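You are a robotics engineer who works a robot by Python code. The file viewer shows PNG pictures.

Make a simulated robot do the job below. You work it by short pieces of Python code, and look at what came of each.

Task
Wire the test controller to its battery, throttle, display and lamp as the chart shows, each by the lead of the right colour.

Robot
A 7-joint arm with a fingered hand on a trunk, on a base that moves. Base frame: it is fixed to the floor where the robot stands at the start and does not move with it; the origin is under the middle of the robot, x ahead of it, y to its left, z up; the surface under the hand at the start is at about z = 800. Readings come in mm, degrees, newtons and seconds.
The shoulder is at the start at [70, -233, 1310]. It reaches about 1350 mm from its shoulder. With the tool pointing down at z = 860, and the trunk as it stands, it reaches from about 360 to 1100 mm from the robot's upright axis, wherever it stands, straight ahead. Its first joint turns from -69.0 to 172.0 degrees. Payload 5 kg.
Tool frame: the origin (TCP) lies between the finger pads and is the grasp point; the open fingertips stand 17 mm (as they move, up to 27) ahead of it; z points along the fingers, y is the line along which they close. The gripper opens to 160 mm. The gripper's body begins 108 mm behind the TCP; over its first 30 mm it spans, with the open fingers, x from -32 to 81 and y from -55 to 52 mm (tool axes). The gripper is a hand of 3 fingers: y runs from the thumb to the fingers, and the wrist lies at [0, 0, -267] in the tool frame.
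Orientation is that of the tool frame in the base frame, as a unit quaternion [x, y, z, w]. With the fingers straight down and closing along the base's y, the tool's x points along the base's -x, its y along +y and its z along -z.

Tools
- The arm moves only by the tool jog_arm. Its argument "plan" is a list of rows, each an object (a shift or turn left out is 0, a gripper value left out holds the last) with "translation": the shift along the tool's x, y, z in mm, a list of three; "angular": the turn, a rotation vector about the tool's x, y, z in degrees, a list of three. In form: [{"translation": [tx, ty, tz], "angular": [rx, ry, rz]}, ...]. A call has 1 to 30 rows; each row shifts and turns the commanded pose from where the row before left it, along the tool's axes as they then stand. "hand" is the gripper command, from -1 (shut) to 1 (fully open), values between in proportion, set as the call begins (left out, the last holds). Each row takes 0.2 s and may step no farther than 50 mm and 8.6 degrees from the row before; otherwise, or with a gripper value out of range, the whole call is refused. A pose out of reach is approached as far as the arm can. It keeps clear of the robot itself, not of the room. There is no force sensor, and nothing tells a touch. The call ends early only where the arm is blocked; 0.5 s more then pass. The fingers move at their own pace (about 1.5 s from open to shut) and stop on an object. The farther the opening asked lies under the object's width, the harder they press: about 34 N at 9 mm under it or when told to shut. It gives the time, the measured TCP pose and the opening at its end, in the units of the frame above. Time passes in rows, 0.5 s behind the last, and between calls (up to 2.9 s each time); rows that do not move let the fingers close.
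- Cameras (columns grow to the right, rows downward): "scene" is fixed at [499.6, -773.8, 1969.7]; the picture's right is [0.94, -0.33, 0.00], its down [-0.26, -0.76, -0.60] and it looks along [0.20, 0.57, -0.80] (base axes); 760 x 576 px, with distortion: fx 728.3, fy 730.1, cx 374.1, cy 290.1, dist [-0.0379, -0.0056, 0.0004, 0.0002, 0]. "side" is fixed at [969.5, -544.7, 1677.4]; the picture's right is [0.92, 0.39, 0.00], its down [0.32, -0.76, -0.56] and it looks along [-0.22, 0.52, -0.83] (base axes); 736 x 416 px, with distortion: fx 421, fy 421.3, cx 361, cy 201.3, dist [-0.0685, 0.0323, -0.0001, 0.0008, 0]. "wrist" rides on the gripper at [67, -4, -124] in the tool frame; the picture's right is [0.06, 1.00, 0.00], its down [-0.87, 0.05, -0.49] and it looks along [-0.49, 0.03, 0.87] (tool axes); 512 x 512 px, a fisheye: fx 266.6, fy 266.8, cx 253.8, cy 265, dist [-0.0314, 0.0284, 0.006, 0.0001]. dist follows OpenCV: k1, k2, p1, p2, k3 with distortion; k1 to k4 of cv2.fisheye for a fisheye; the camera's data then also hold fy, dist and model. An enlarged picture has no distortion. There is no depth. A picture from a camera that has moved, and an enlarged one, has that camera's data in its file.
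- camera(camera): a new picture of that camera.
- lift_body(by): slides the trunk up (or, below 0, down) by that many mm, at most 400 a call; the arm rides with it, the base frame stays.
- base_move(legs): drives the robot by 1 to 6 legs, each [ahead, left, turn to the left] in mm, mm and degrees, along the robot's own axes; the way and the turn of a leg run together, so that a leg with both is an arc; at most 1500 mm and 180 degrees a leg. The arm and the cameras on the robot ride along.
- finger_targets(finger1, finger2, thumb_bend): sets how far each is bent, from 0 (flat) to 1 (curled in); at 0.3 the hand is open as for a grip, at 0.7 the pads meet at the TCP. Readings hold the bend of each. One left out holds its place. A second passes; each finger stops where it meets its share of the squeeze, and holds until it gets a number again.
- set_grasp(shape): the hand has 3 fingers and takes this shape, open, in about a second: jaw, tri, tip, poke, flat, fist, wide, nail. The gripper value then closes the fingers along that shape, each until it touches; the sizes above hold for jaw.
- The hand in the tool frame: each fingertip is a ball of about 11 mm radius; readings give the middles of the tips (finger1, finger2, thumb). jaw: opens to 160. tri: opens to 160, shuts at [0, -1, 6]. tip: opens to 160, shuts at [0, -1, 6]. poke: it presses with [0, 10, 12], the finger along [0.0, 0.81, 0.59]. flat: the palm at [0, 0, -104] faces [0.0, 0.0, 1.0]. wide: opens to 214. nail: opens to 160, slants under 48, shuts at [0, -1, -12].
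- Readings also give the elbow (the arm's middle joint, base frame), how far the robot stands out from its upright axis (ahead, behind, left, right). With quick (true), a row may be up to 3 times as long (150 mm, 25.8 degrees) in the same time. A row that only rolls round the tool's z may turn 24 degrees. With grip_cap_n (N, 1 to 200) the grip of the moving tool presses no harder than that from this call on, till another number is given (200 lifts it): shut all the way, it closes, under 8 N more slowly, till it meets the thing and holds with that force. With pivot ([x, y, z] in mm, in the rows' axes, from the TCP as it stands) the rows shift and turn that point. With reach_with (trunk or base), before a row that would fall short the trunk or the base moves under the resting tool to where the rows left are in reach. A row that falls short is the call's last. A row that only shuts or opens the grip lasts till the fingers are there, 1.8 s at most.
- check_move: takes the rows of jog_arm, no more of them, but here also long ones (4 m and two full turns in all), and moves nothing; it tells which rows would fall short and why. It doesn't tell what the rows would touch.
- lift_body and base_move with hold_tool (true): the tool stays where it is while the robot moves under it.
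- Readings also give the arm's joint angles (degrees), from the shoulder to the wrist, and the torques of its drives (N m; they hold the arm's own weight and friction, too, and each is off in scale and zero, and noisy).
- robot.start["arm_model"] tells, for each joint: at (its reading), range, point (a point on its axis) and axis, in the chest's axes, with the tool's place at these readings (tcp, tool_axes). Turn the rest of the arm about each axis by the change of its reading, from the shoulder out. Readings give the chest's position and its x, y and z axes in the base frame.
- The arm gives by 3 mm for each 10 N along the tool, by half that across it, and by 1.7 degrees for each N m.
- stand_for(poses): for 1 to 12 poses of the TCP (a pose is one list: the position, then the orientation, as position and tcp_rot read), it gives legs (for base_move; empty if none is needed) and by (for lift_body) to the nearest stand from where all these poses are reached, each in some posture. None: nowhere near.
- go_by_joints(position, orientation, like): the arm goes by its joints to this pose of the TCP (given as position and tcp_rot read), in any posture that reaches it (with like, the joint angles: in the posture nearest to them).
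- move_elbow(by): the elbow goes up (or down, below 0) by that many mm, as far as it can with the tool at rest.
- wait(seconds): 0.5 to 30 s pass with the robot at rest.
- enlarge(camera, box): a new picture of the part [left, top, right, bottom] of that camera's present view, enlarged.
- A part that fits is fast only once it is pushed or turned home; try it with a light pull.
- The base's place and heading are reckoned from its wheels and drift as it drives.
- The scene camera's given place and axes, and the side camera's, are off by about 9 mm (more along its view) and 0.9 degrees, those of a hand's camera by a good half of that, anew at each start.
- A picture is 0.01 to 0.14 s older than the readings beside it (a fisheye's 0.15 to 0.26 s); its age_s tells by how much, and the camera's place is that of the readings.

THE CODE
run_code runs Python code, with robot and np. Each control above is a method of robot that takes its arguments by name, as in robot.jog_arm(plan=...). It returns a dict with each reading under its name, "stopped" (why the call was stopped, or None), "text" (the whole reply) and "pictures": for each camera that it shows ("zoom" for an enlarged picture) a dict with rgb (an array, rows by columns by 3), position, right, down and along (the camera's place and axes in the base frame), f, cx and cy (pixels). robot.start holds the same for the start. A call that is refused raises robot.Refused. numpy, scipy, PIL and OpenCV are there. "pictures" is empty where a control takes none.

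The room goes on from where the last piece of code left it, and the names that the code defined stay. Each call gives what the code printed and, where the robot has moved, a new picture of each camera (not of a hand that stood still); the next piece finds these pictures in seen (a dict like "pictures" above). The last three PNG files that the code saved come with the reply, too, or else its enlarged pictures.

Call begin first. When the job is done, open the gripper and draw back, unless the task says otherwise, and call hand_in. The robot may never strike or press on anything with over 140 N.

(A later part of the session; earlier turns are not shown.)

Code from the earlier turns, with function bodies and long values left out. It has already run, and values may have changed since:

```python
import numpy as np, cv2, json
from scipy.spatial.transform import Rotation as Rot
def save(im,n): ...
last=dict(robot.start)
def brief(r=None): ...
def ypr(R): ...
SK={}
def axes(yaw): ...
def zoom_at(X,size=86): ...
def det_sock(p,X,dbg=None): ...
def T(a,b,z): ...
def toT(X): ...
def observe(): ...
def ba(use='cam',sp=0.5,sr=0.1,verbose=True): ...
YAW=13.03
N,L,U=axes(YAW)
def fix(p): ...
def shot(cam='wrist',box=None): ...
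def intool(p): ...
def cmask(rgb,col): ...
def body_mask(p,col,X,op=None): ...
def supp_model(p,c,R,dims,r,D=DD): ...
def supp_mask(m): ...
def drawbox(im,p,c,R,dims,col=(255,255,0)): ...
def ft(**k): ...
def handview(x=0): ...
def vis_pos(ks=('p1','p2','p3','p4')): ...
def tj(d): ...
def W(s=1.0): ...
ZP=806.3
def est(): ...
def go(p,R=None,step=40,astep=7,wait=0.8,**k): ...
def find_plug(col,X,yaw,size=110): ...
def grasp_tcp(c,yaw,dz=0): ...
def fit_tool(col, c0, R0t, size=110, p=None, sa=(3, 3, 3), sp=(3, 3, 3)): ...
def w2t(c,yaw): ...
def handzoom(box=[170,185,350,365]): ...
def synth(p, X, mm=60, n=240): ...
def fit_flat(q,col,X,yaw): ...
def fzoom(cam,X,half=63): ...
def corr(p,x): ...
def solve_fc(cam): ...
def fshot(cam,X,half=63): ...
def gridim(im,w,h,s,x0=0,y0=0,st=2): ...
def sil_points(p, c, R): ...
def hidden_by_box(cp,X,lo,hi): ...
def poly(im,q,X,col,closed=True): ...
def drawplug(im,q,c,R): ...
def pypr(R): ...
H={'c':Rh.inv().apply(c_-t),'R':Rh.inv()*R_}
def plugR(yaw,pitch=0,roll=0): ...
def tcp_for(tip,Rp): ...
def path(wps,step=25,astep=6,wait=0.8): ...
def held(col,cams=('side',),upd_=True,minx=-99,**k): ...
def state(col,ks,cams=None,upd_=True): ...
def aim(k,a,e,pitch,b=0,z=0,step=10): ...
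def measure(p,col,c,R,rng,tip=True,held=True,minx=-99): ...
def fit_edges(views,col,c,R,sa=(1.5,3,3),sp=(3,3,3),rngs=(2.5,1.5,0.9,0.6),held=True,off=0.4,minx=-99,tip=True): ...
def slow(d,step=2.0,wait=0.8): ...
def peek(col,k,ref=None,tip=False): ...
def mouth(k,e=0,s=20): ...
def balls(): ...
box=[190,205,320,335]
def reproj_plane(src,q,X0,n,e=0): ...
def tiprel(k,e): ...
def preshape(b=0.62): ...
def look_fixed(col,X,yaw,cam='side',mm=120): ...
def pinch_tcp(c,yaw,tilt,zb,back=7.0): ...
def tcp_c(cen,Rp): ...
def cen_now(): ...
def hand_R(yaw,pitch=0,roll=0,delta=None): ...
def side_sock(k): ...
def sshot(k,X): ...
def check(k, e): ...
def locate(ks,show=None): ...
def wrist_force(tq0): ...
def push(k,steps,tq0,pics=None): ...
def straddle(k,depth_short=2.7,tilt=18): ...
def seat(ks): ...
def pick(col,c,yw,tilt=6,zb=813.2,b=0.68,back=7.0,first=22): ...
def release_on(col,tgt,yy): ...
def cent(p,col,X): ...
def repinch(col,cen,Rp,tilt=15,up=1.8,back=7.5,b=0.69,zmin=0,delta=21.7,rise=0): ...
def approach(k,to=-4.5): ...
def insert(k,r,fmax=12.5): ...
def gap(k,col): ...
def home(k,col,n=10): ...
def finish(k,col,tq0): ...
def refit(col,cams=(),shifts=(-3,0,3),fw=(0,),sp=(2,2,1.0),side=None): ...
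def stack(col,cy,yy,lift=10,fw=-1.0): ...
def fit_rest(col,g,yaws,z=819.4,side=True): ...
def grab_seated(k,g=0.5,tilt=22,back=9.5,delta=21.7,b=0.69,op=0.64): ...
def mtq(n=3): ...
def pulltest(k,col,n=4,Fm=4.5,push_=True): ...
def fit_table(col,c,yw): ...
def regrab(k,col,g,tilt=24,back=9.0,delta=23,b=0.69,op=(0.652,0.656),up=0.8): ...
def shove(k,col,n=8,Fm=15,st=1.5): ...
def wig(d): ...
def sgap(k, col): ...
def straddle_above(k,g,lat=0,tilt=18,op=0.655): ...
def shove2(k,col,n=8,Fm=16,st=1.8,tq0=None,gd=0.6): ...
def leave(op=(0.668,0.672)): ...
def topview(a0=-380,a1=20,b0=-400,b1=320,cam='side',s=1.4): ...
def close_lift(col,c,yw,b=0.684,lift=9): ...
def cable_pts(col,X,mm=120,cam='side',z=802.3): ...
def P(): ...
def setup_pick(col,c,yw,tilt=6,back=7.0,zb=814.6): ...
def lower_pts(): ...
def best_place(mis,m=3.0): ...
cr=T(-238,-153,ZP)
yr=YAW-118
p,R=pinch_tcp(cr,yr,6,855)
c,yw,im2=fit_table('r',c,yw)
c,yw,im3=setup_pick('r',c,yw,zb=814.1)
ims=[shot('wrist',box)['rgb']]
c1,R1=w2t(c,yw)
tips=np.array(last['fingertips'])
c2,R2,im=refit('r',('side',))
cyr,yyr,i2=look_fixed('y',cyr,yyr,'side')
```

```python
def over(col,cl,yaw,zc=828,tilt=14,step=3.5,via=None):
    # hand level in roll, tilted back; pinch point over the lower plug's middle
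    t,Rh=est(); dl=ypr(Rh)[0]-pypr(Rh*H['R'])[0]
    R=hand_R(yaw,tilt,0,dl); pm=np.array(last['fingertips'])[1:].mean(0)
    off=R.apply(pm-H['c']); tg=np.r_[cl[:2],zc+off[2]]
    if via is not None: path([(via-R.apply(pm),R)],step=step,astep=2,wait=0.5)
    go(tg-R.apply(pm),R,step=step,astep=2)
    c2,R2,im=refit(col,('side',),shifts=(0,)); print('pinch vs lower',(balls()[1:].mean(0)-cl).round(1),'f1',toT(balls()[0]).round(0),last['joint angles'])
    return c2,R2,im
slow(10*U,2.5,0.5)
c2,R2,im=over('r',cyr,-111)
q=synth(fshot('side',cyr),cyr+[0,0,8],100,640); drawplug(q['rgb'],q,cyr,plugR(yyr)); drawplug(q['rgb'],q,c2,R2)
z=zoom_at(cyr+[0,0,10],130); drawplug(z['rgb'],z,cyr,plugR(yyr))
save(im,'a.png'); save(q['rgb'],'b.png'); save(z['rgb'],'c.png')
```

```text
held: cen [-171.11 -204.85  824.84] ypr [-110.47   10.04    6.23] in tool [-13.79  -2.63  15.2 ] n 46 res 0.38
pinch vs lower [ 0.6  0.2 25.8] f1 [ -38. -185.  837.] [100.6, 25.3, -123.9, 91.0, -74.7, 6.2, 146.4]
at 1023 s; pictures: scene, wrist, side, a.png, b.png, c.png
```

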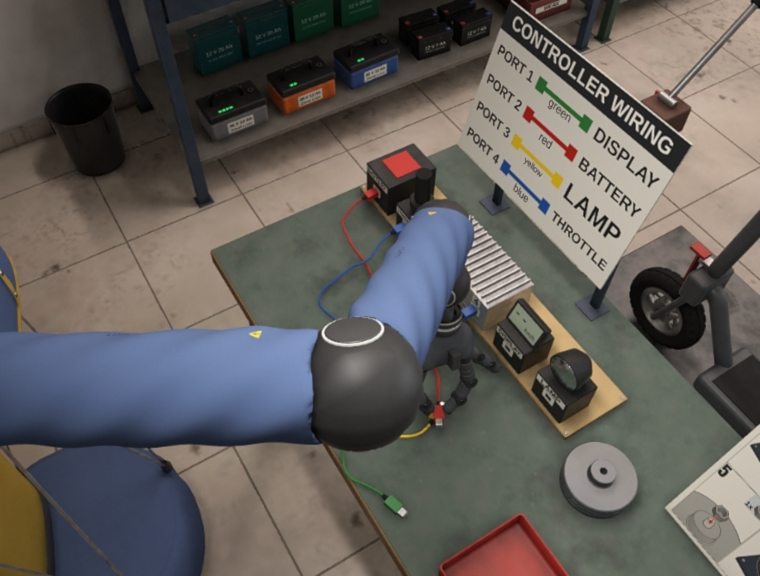

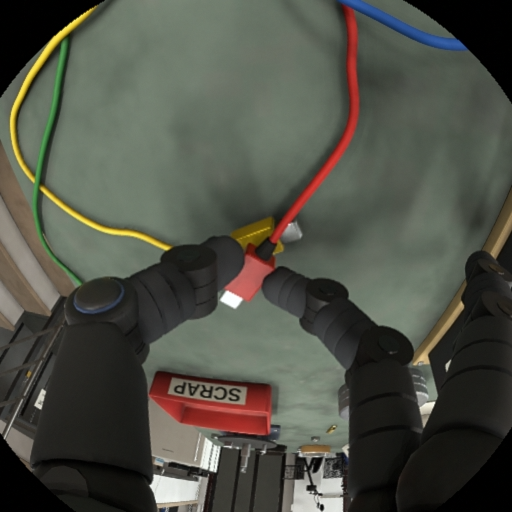

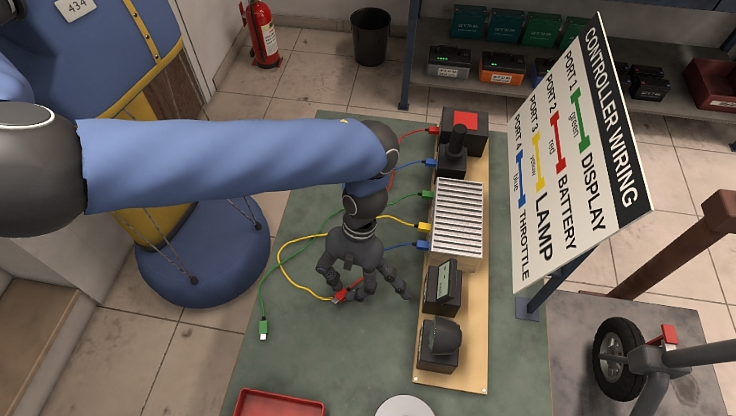

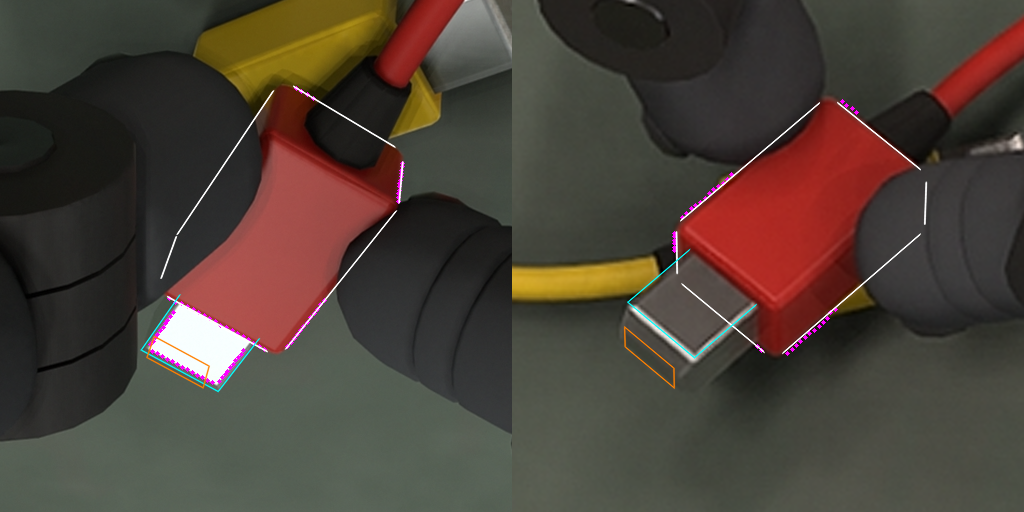

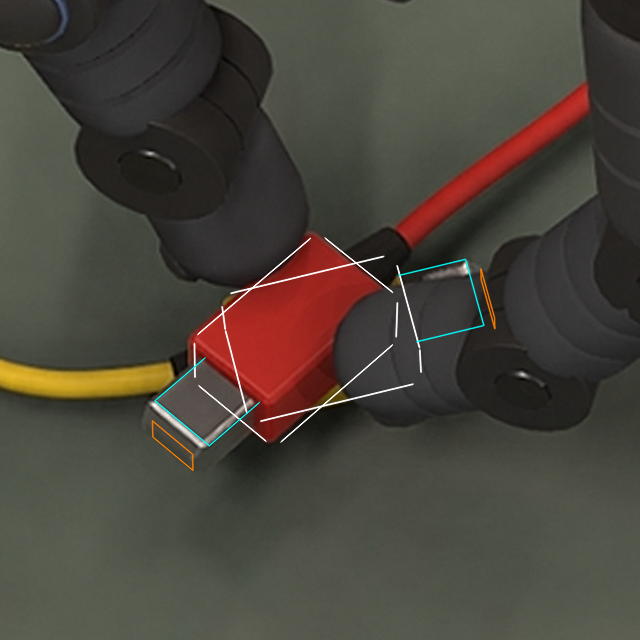

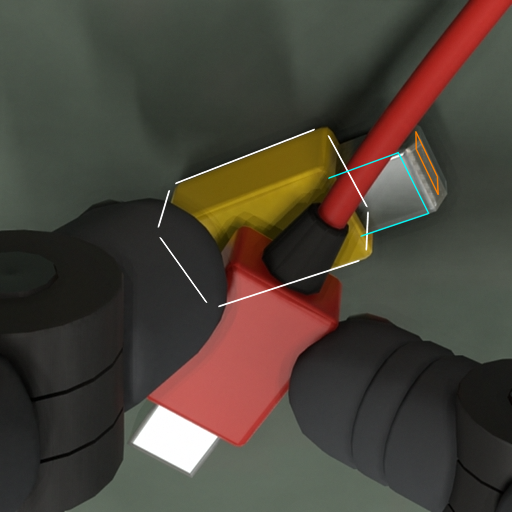

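```python
def press_in(col,zt=821.8,n=10):
    ims=[]; tq0=mtq(2)
    for i in range(n):
        z=balls()[1:,2].mean(); 
        if z<zt+0.5: break
        slow(-min(1.8,z-zt+0.3)*U,1.0,0.6); zz=balls()[1:,2]
        print(i,zz.round(1),last['fingertips'][1:],(np.array(last['joint torques'])-tq0).round(1))
        ims.append(cv2.resize(shot('wrist',[175,215,305,345])['rgb'],(256,256)))
        if abs(last['joint torques'][0]-tq0[0])>12: break
    t,Rh=est(); cw=t+Rh.apply(H['c']); Rw=Rh*H['R']; cw[2]=819.3; cw-=1.5*axes(pypr(Rw)[0])[0]; H.update(c=Rh.inv().apply(cw-t),R=Rh.inv()*plugR(pypr(Rw)[0]))
    c2,R2,im=refit(col,('side',),shifts=(-2,0,2),sp=(2,2,1.5))
    print(R2.inv().apply(balls()[1:]-c2).round(1).tolist())
    save(np.hstack(ims),'a.png'); save(im,'b.png'); return c2,R2
c2,R2=press_in('r')
```

```text
0 [831.1 831.5] [[-14.8, 14.1, 6.5], [-0.1, -17.7, 5.7]] [-0.1 -2.   0.9  1.4 -0.1  0.1  0. ]
1 [829.  829.4] [[-14.8, 14.1, 6.5], [-0.1, -17.7, 5.7]] [ 0.6 -2.   0.3  1.4 -0.1 -0.  -0.1]
2 [828.2 828.6] [[-14.8, 14.1, 6.5], [-0.1, -17.7, 5.7]] [-4.1 -1.1 -0.5  1.1  0.5  0.2  0.1]
3 [827.  827.4] [[-14.8, 14.1, 6.5], [-0.1, -17.7, 5.7]] [-4.7 -2.5 -0.7  1.4  1.3  0.   0.2]
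4 [826.  825.7] [[-15.1, 12.0, 5.2], [0.0, -16.5, 4.7]] [-3.3 -1.1 -1.6  1.5  0.3  0.1 -0.1]
5 [826.3 826. ] [[-15.1, 12.0, 5.2], [0.0, -16.5, 4.7]] [-5.  -0.8 -1.6 -0.1  0.7  0.2 -0. ]
6 [824.4 824. ] [[-15.1, 12.0, 5.2], [0.0, -16.5, 4.7]] [-7.3 -1.2 -2.6  1.2  0.8  0.1 -0.1]
7 [816.1 820.9] [[-15.0, 22.2, 9.6], [0.2, -13.6, 4.6]] [-5.1  0.7 -0.9 -0.3  1.2 -0.5  0. ]
held: cen [-169.32 -204.43  819.5 ] ypr [-104.12   -0.59    0.39] in tool [-14.98  -0.29   8.31] n 49 res 0.39
[[-7.4, 21.0, -3.6], [-10.0, -17.8, 1.4]]
at 1035 s; pictures: scene, wrist, side, b.png
```

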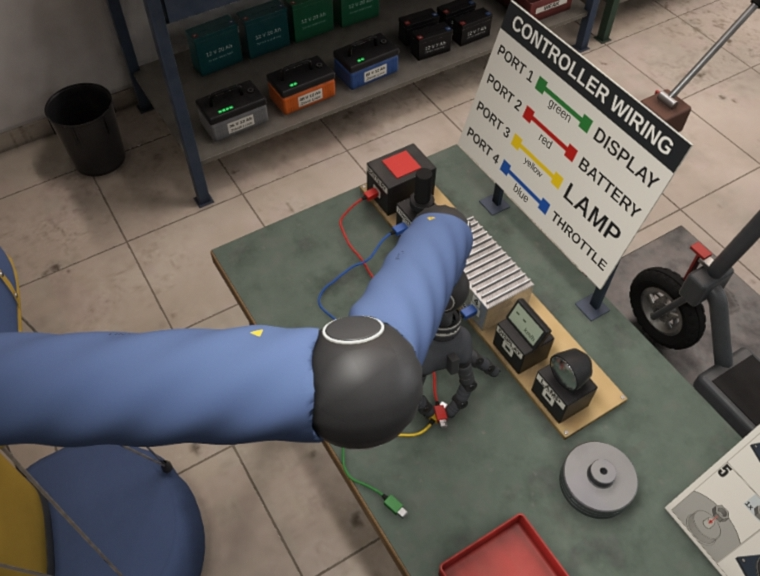

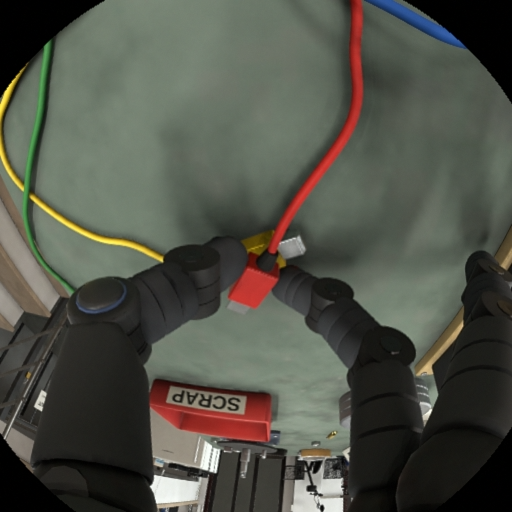

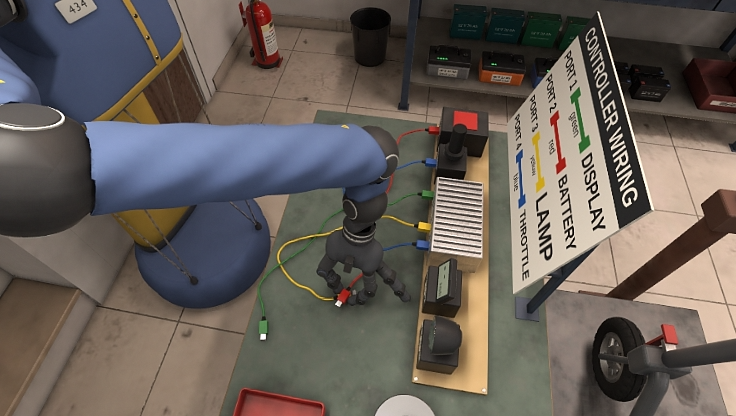

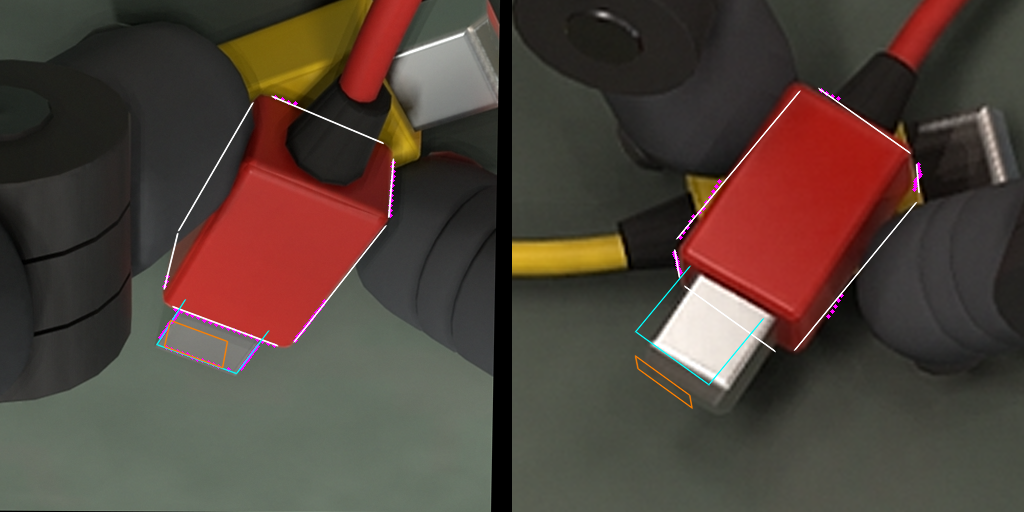

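```python
ft(finger2=0.645,thumb_bend=0.662); W(0.5); brief()
c_,R_,im=fit_rest('r',c2,[-98,-104,-110]); print(R_.inv().apply(balls()[1:]-c_).round(1).tolist())
save(im,'b.png')
```

```text
t 1037.0 pos [797.2, -233.2, 822.1] ypr [-82.43  13.16  -5.45] w 135.4 bend [0.0, 0.65, 0.65] tips [[15.1, 125.7, -16.5], [-15.0, 21.6, 5.8], [0.6, -22.1, 5.4]] stop None
rest [-164.52 -202.22  819.92] [-88.82   0.65   0.78] n 108 res 0.42
[[1.3, 18.6, -2.2], [-10.0, -26.4, -0.6]]
at 1037 s; pictures: scene, wrist, side, b.png
```

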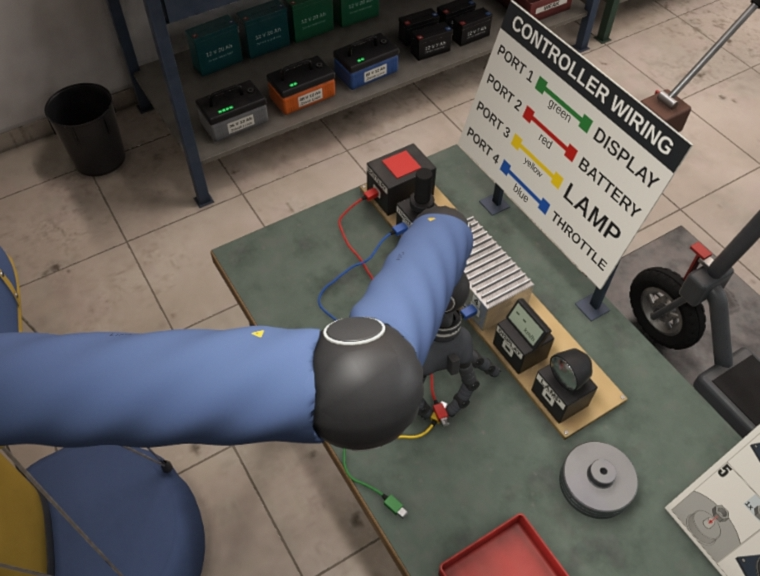

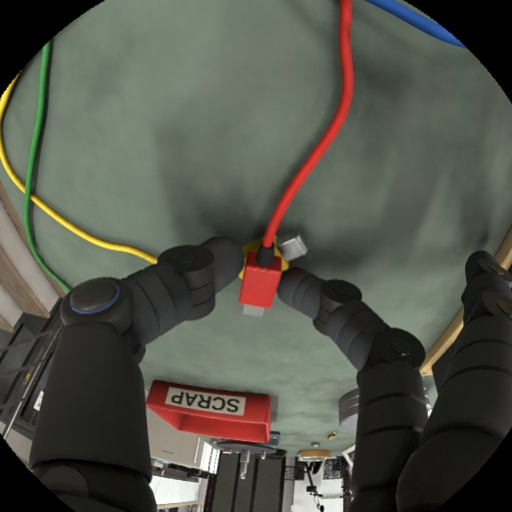

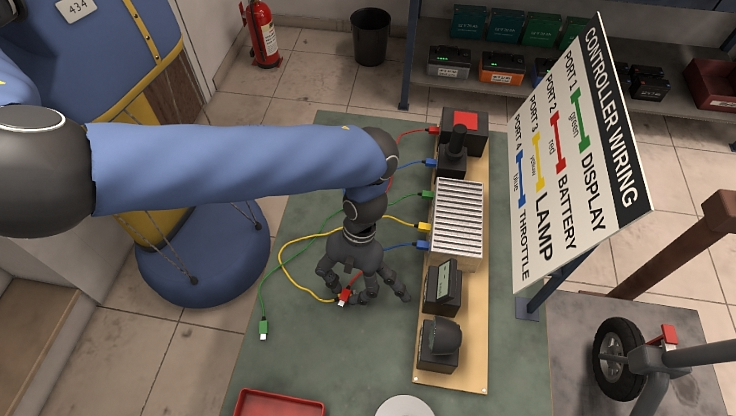

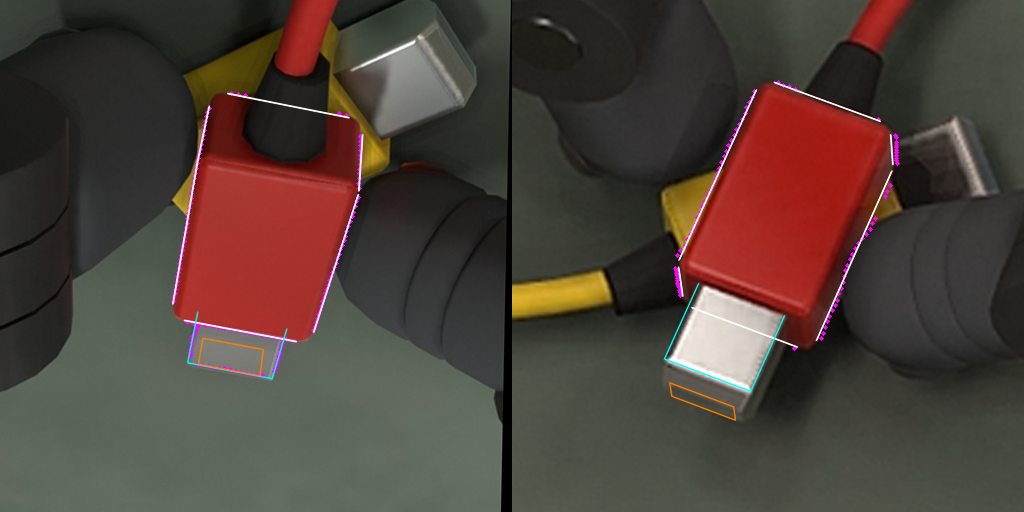

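```python
f,l=axes(-98)[0],axes(-98)[1]
slow(3.2*U-3.0*f+1.0*l,1.2,0.6); print(R_.inv().apply(balls()[1:]-c_).round(1).tolist(),balls()[1:,2])
ims=[shot('wrist',box)['rgb']]
ft(finger2=0.668,thumb_bend=0.672); W(0.5); brief(); ims.append(shot('wrist',box)['rgb'])
ft(finger2=0.69,thumb_bend=0.69); W(0.8); brief(); ims.append(shot('wrist',box)['rgb'])
t,Rh=est(); H.update(c=np.array([-13.3,-0.5,9.8]),R=Rh.inv()*plugR(ypr(Rh)[0]-27))
slow(10*U,2.5); brief()
c2,R2,im=refit('r',('side',),shifts=(-2,0,2),fw=(-3,0,3)); print(R2.inv().apply(balls()[1:]-c2).round(1).tolist())
save(np.hstack(ims),'a.png'); save(im,'b.png')
```

```text
[[-0.6, 20.9, 0.3], [-11.9, -22.4, 2.8]] [820.49 822.29]
t 1040.7 pos [799.7, -231.0, 825.4] ypr [-82.43  13.16  -5.45] w 130.8 bend [0.0, 0.66, 0.68] tips [[15.1, 125.7, -16.5], [-15.4, 18.8, 5.9], [0.0, -18.5, 5.4]] stop None
t 1042.7 pos [798.7, -228.8, 827.8] ypr [-82.36  13.18  -5.3 ] w 127.2 bend [0.0, 0.66, 0.69] tips [[15.1, 125.7, -16.5], [-14.9, 16.6, 9.7], [0.4, -14.3, 5.0]] stop None
t 1044.7 pos [799.5, -230.4, 834.5] ypr [-82.44  13.    -5.44] w 127.3 bend [0.0, 0.66, 0.69] tips [[15.1, 125.7, -16.5], [-14.9, 16.6, 9.7], [0.4, -14.3, 5.0]] stop None
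held: cen [-163.57 -201.44  827.32] ypr [-104.76    0.05   -6.77] in tool [-12.39   1.68   9.8 ] n 41 res 0.36
[[-3.1, 14.8, 1.0], [-7.0, -19.8, 0.9]]
at 1045 s; pictures: scene, wrist, side, a.png, b.png
```

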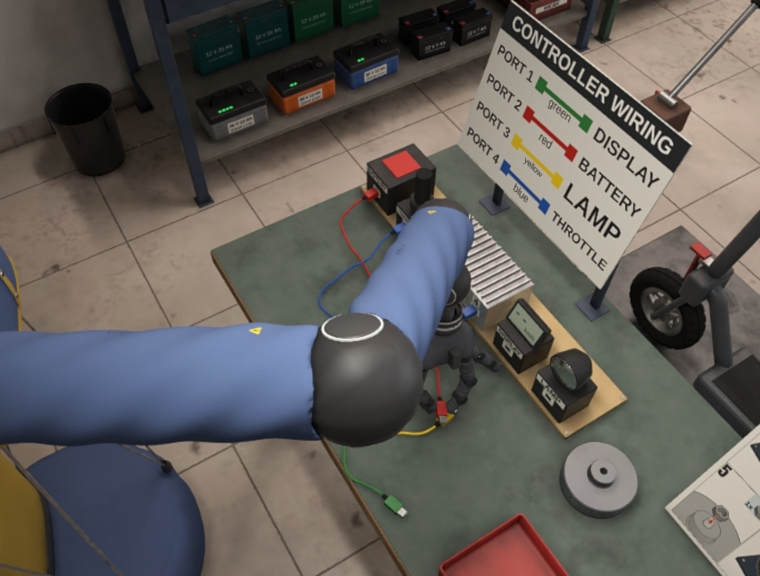

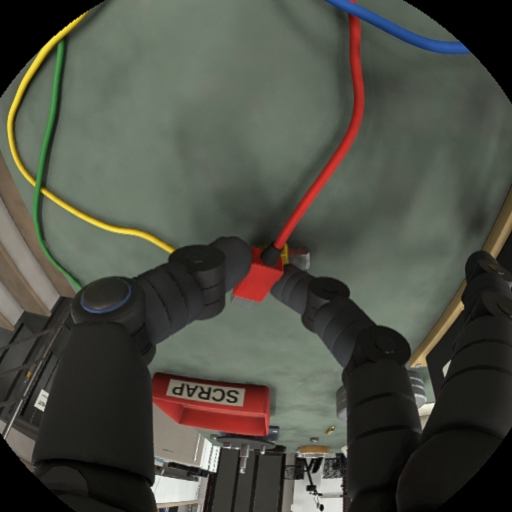

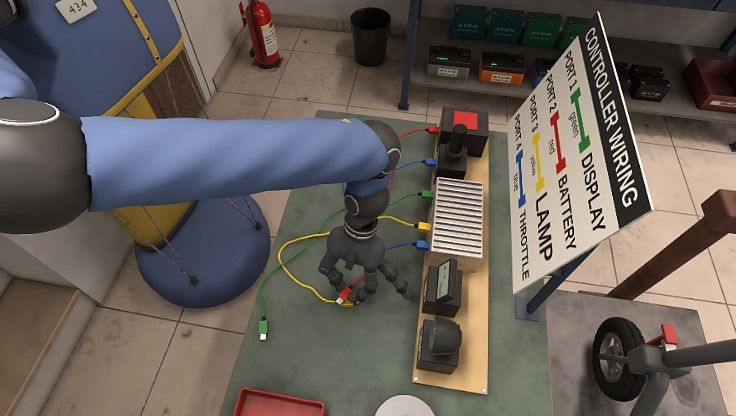

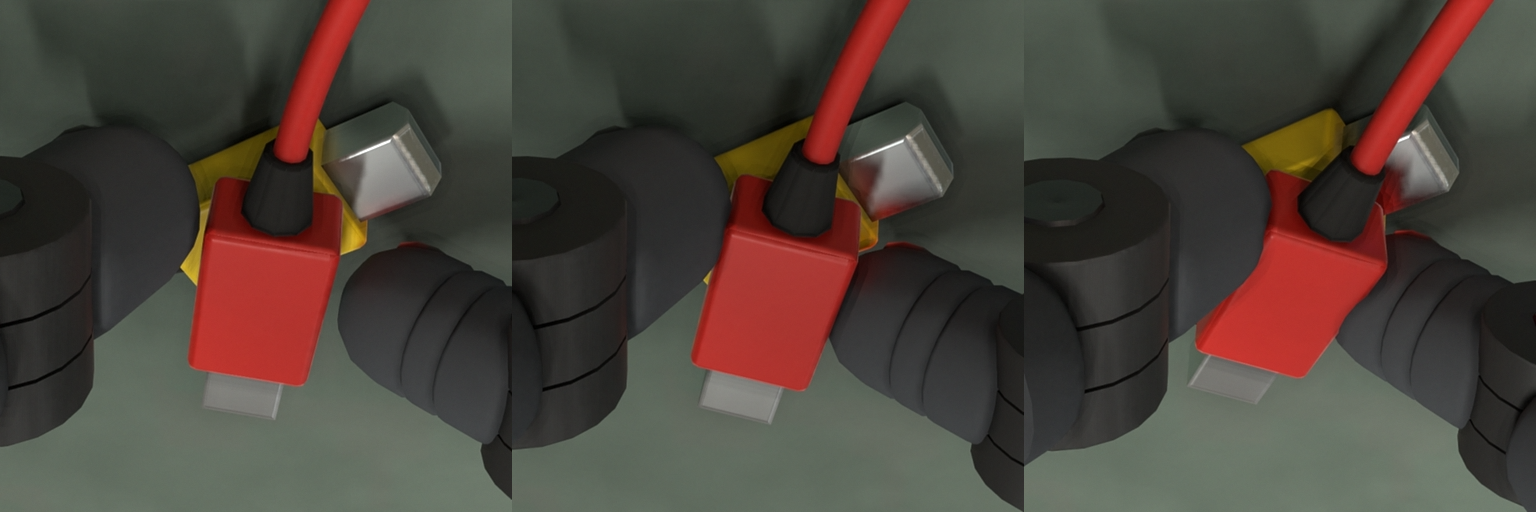

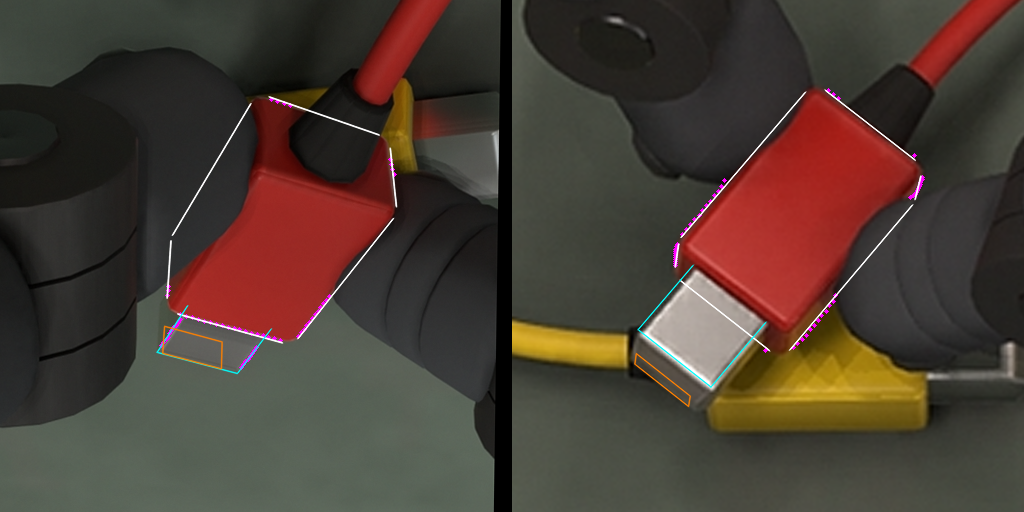

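```python
k='p2'; col='r'
wps=[tcp_c(T(-165,-185,852),plugR(-95,0,-6)),tcp_c(T(-152,-130,870),plugR(-60,0,-4)),tcp_c(T(-130,-55,878),plugR(-18,0,-2))]
path(wps,step=10,astep=4); brief(); c2,R2,im0=refit('r',(),shifts=(0,))
wps=[tcp_c(T(-95,12,878),plugR(8)),tcp_for(SK[k]-30*N+18*U,plugR(YAW))]
path(wps,step=10,astep=4); brief()
c2,R2,im=refit('r',('side',))
save(np.hstack([im0,im]),'a.png'); save(topview(),'c.png')
```

```text
t 1050.7 pos [787.7, -94.4, 886.9] ypr [ 3.25 14.92 -1.  ] w 127.2 bend [0.0, 0.66, 0.69] tips [[15.1, 125.7, -16.5], [-14.9, 16.6, 9.7], [0.4, -14.3, 5.0]] stop None
held: cen [-129.12  -54.7   880.4 ] ypr [-18.55   0.32  -2.91] in tool [-12.77   1.57  10.17] n 46 res 0.17
t 1054.5 pos [843.9, -10.8, 870.9] ypr [33.95 15.49  1.53] w 127.2 bend [0.0, 0.66, 0.69] tips [[15.1, 125.7, -16.5], [-14.9, 16.6, 9.7], [0.4, -14.3, 5.0]] stop None
held: cen [-55.86  23.   865.65] ypr [12.54  0.19 -0.92] in tool [-12.17   1.47   9.48] n 46 res 0.27
at 1055 s; pictures: scene, wrist, side, a.png, c.png
```

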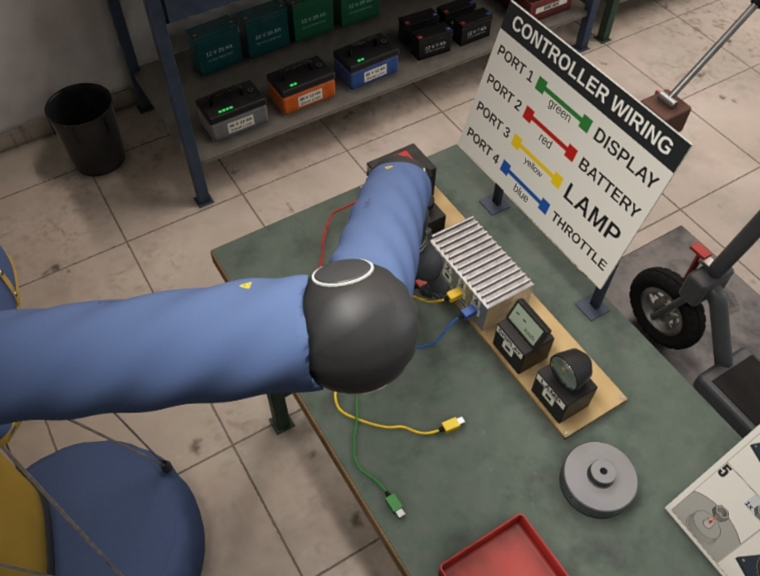

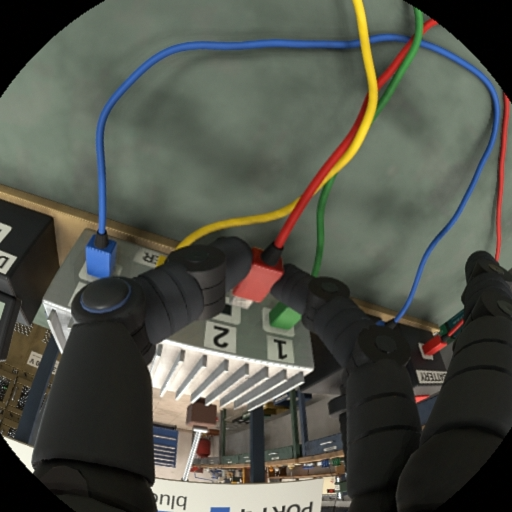

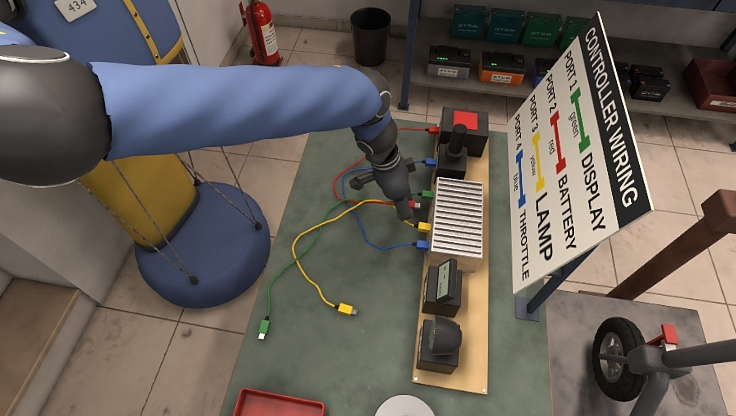

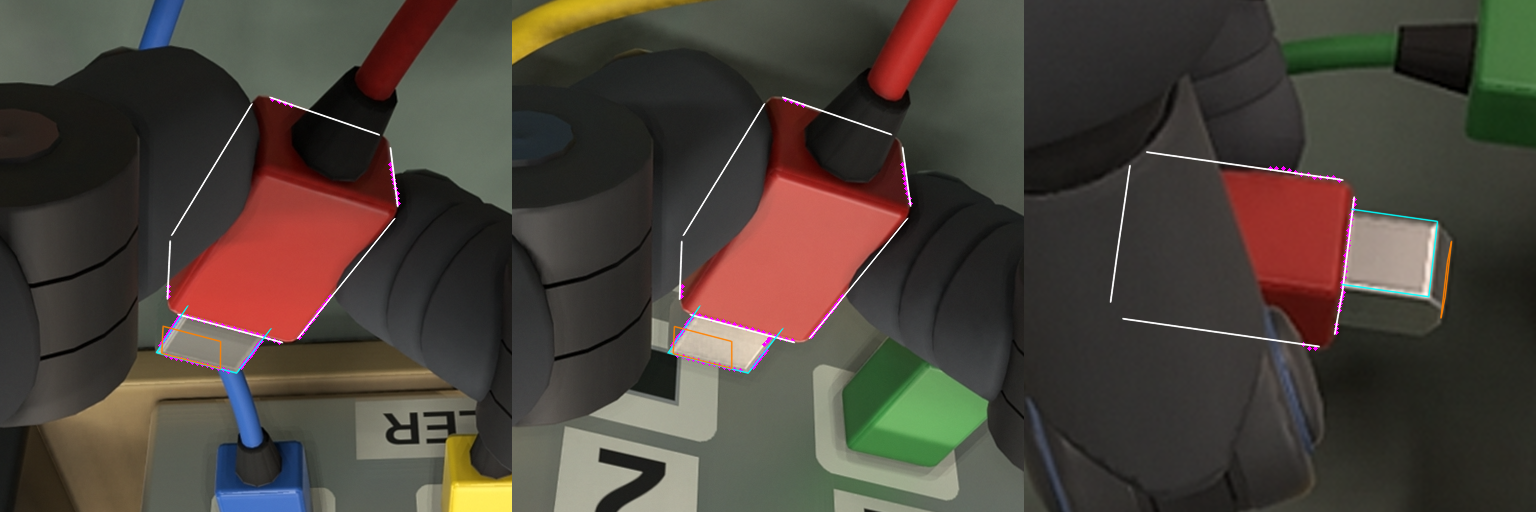

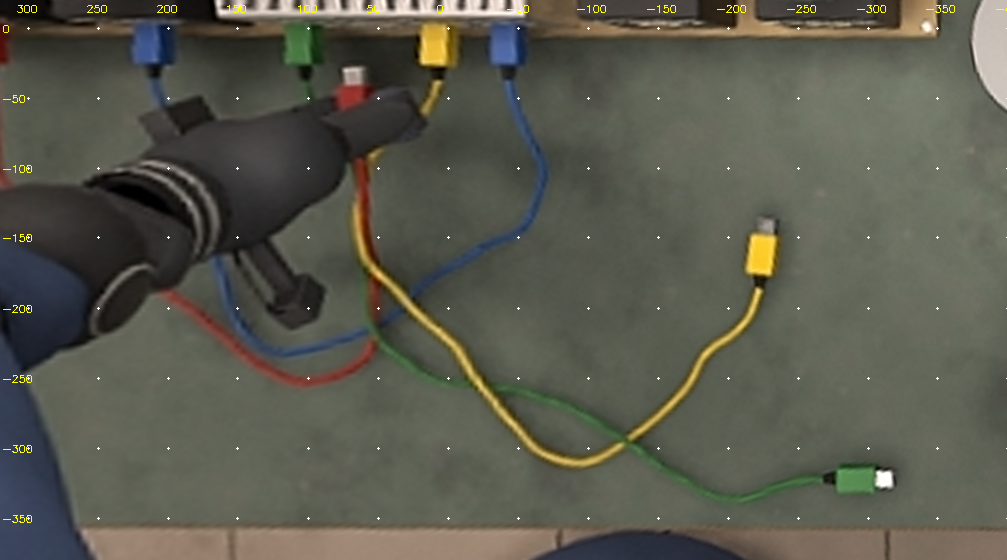

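```python
path([tcp_for(SK[k]-16*N+12*U,plugR(YAW)),tcp_for(SK[k]-14*N+1*U,plugR(YAW))],step=4,astep=2)
c2,R2,im0=refit('r',('side',),shifts=(0,))
r,im=approach(k); print(r); brief(); print(last['joint torques']); save(im,'a.png')
```

```text
held: cen [-40.18  22.47 851.22] ypr [10.15  3.05 -2.06] in tool [-12.42   1.48   9.77] n 38 res 0.94
   p2 ok hole 0.17 0.08 bezel 0.23 0.07
rel [-14.2   -1.68   2.51]
   p2 ok hole -0.58 -0.56 bezel -0.48 -0.51
rel [-11.96   0.28  -0.25]
   p2 ok hole 0.12 0.06 bezel 0.18 0.05
tip rel [-5.5  -0.72  0.24] [-2.83  3.21 -2.01]
[-5.5  -0.72  0.24]
t 1060.4 pos [869.1, -4.8, 854.1] ypr [34.35 15.77  2.36] w 126.9 bend [0.0, 0.66, 0.69] tips [[15.1, 125.7, -16.5], [-14.9, 16.6, 9.7], [0.4, -14.3, 5.0]] stop None
[63.82, -2.71, 12.35, -4.68, 1.76, -0.13, -0.11]
at 1060 s; pictures: scene, wrist, side, a.png
```

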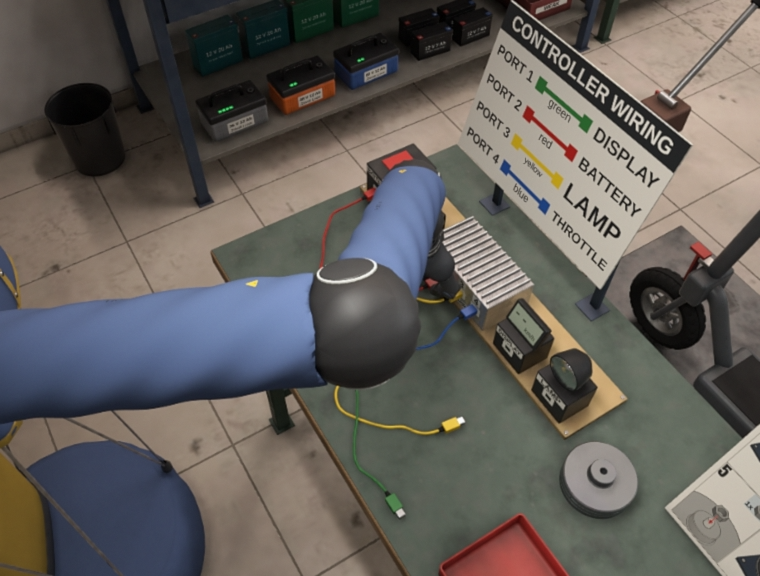

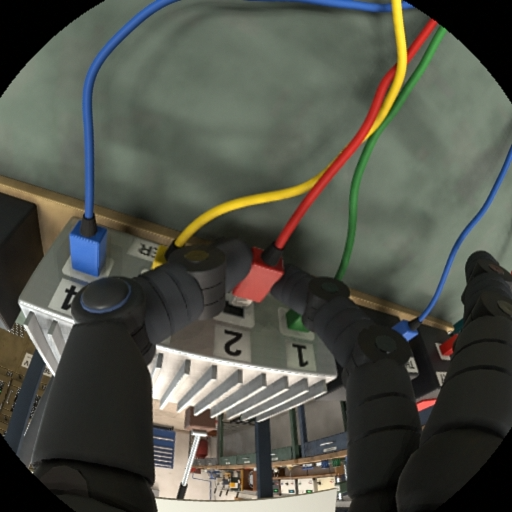

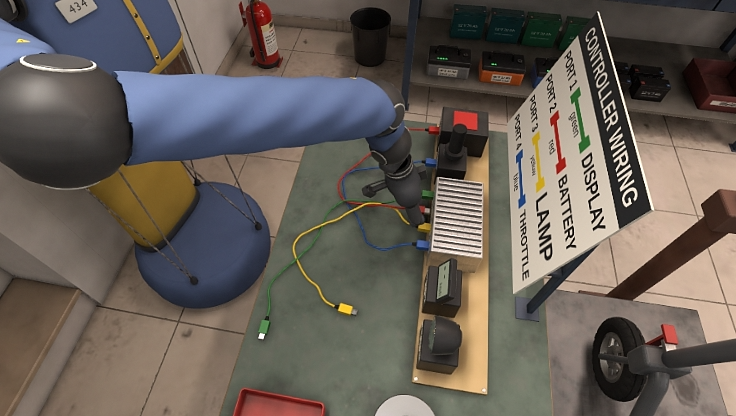

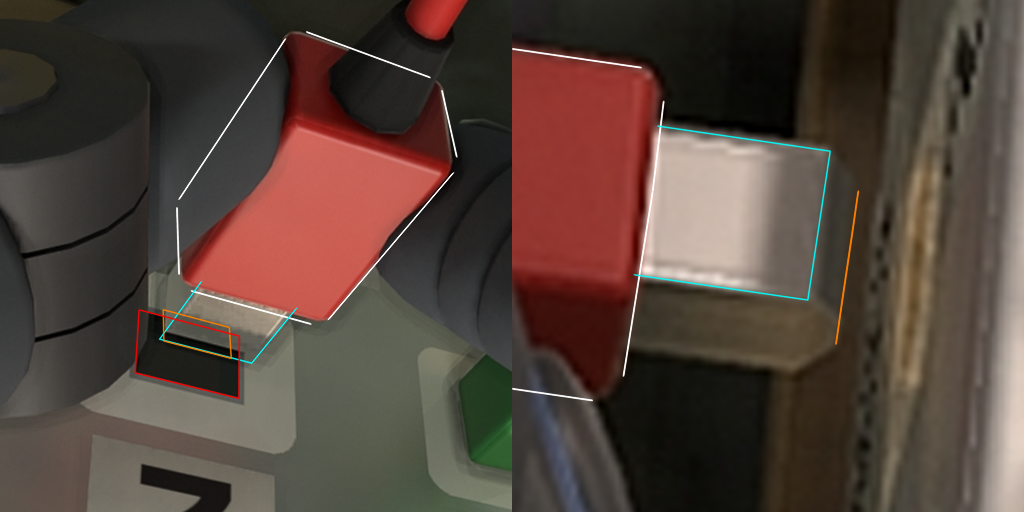

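```python
t,Rh=est(); H.update(c=np.array([-12.17,1.47,9.48]),R=Rh.inv()*plugR(YAW-0.1,0.4,-0.1))
e=locate([k]); ims=[check(k,e)]
h=dict(H); c2,R2,im0=refit('r',(),shifts=(0,),sp=(1,1,0.5)); ims.append(check(k,e))
save(np.vstack(ims),'a.png'); save(im0,'b.png')
```

```text
p2 ok hole 0.12 0.06 bezel 0.17 0.05
tip rel [-5.72  0.38 -0.82] [-0.1  0.4 -0.1]
held: cen [-31.49  23.51 848.93] ypr [11.56  0.49 -0.32] in tool [-12.44   1.54   9.74] n 45 res 0.53
tip rel [-5.45 -0.05 -0.95] [-1.47  0.49 -0.32]
at 1060 s; pictures: a.png, b.png
```

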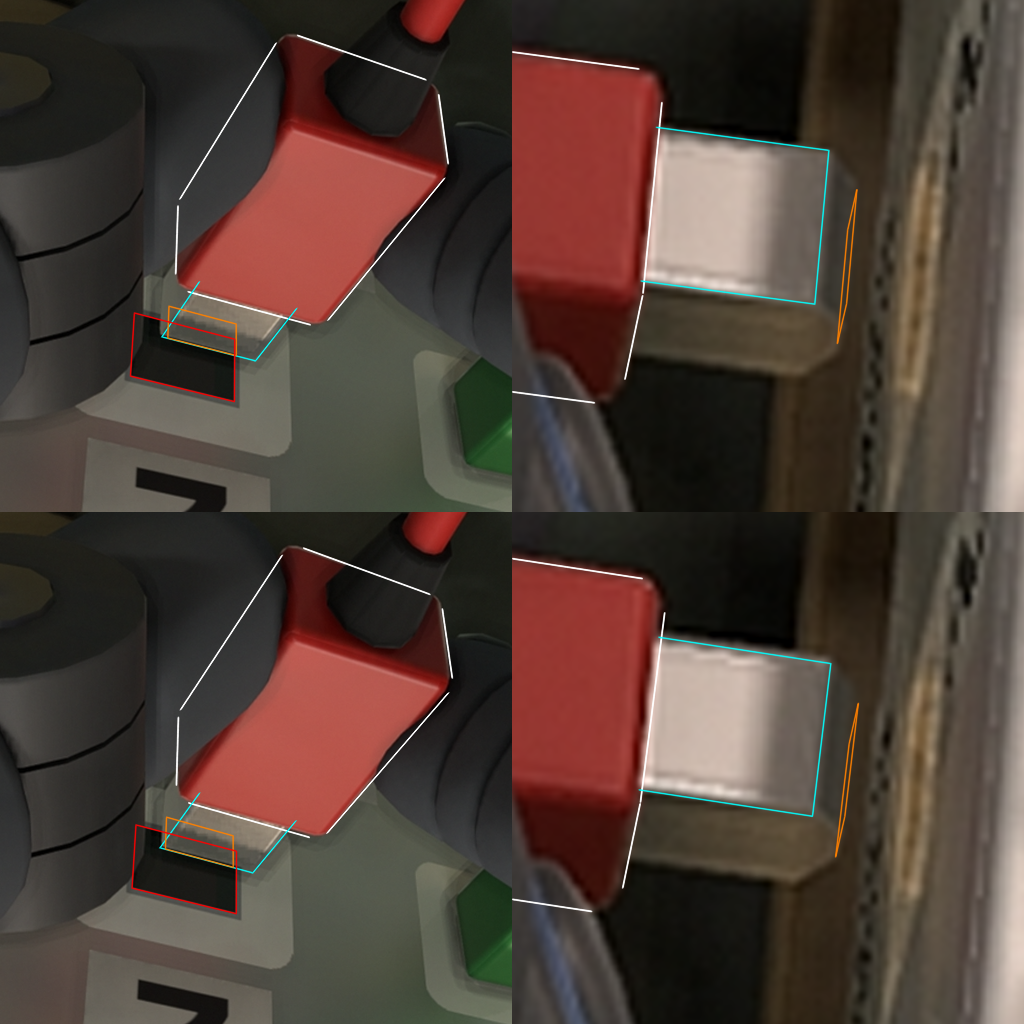

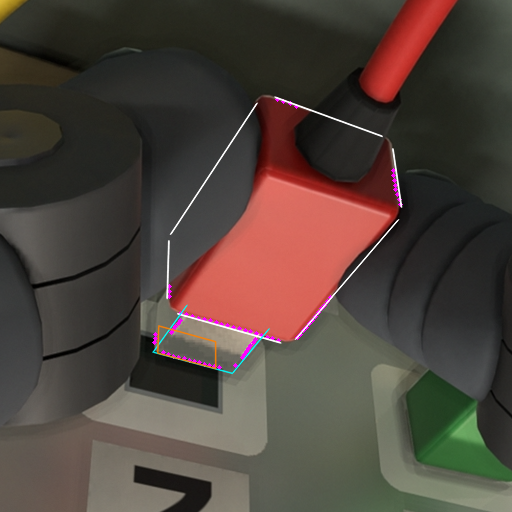

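```python
H.update(h); r=np.array([-5.7,0.25,-0.85])
tq0,pics=insert(k,r,fmax=8.5); brief(); print('gap',gap(k,col),sgap(k,col)[0])
save(np.hstack([cv2.resize(p,(256,256)) for p in pics]),'a.png'); save(np.hstack(seat(['p1',k,'p3'])),'b.png'); save(mouth(k),'c.png')
```

```text
step 2.5 tip(nominal) [ 1.47  0.51 -0.58] F~0.8 tq [1.66, -0.17, -0.05] tips [[-14.9, 16.6, 9.7], [-0.3, -13.0, 5.8]]
step 2.5 tip(nominal) [ 3.34 -0.   -1.25] F~5.1 tq [2.71, -0.89, -0.16] tips [[-15.0, 18.7, 10.2], [-0.3, -13.0, 5.8]]
step 2.5 tip(nominal) [ 5.55  0.59 -0.63] F~4.2 tq [2.61, -0.46, -0.14] tips [[-15.0, 18.7, 10.2], [-0.3, -13.0, 5.8]]
step 1.8 tip(nominal) [ 7.29 -0.5  -0.86] F~7.7 tq [3.35, -1.19, -0.1] tips [[-15.0, 18.7, 10.2], [-0.3, -13.0, 5.8]]
step 1.8 tip(nominal) [ 7.58  0.26 -0.98] F~10.5 tq [4.14, -1.25, 0.12] tips [[-15.0, 18.7, 10.2], [-0.1, -12.6, 4.7]]
t 1068.9 pos [882.1, -2.1, 854.8] ypr [34.26 15.53  2.81] w 125.9 bend [0.0, 0.65, 0.69] tips [[15.1, 125.7, -16.5], [-15.0, 18.7, 10.2], [-0.1, -12.6, 4.7]] stop None
gap 5.037997351979216 -2.200000000000003
at 1069 s; pictures: scene, wrist, side, a.png, b.png, c.png
```

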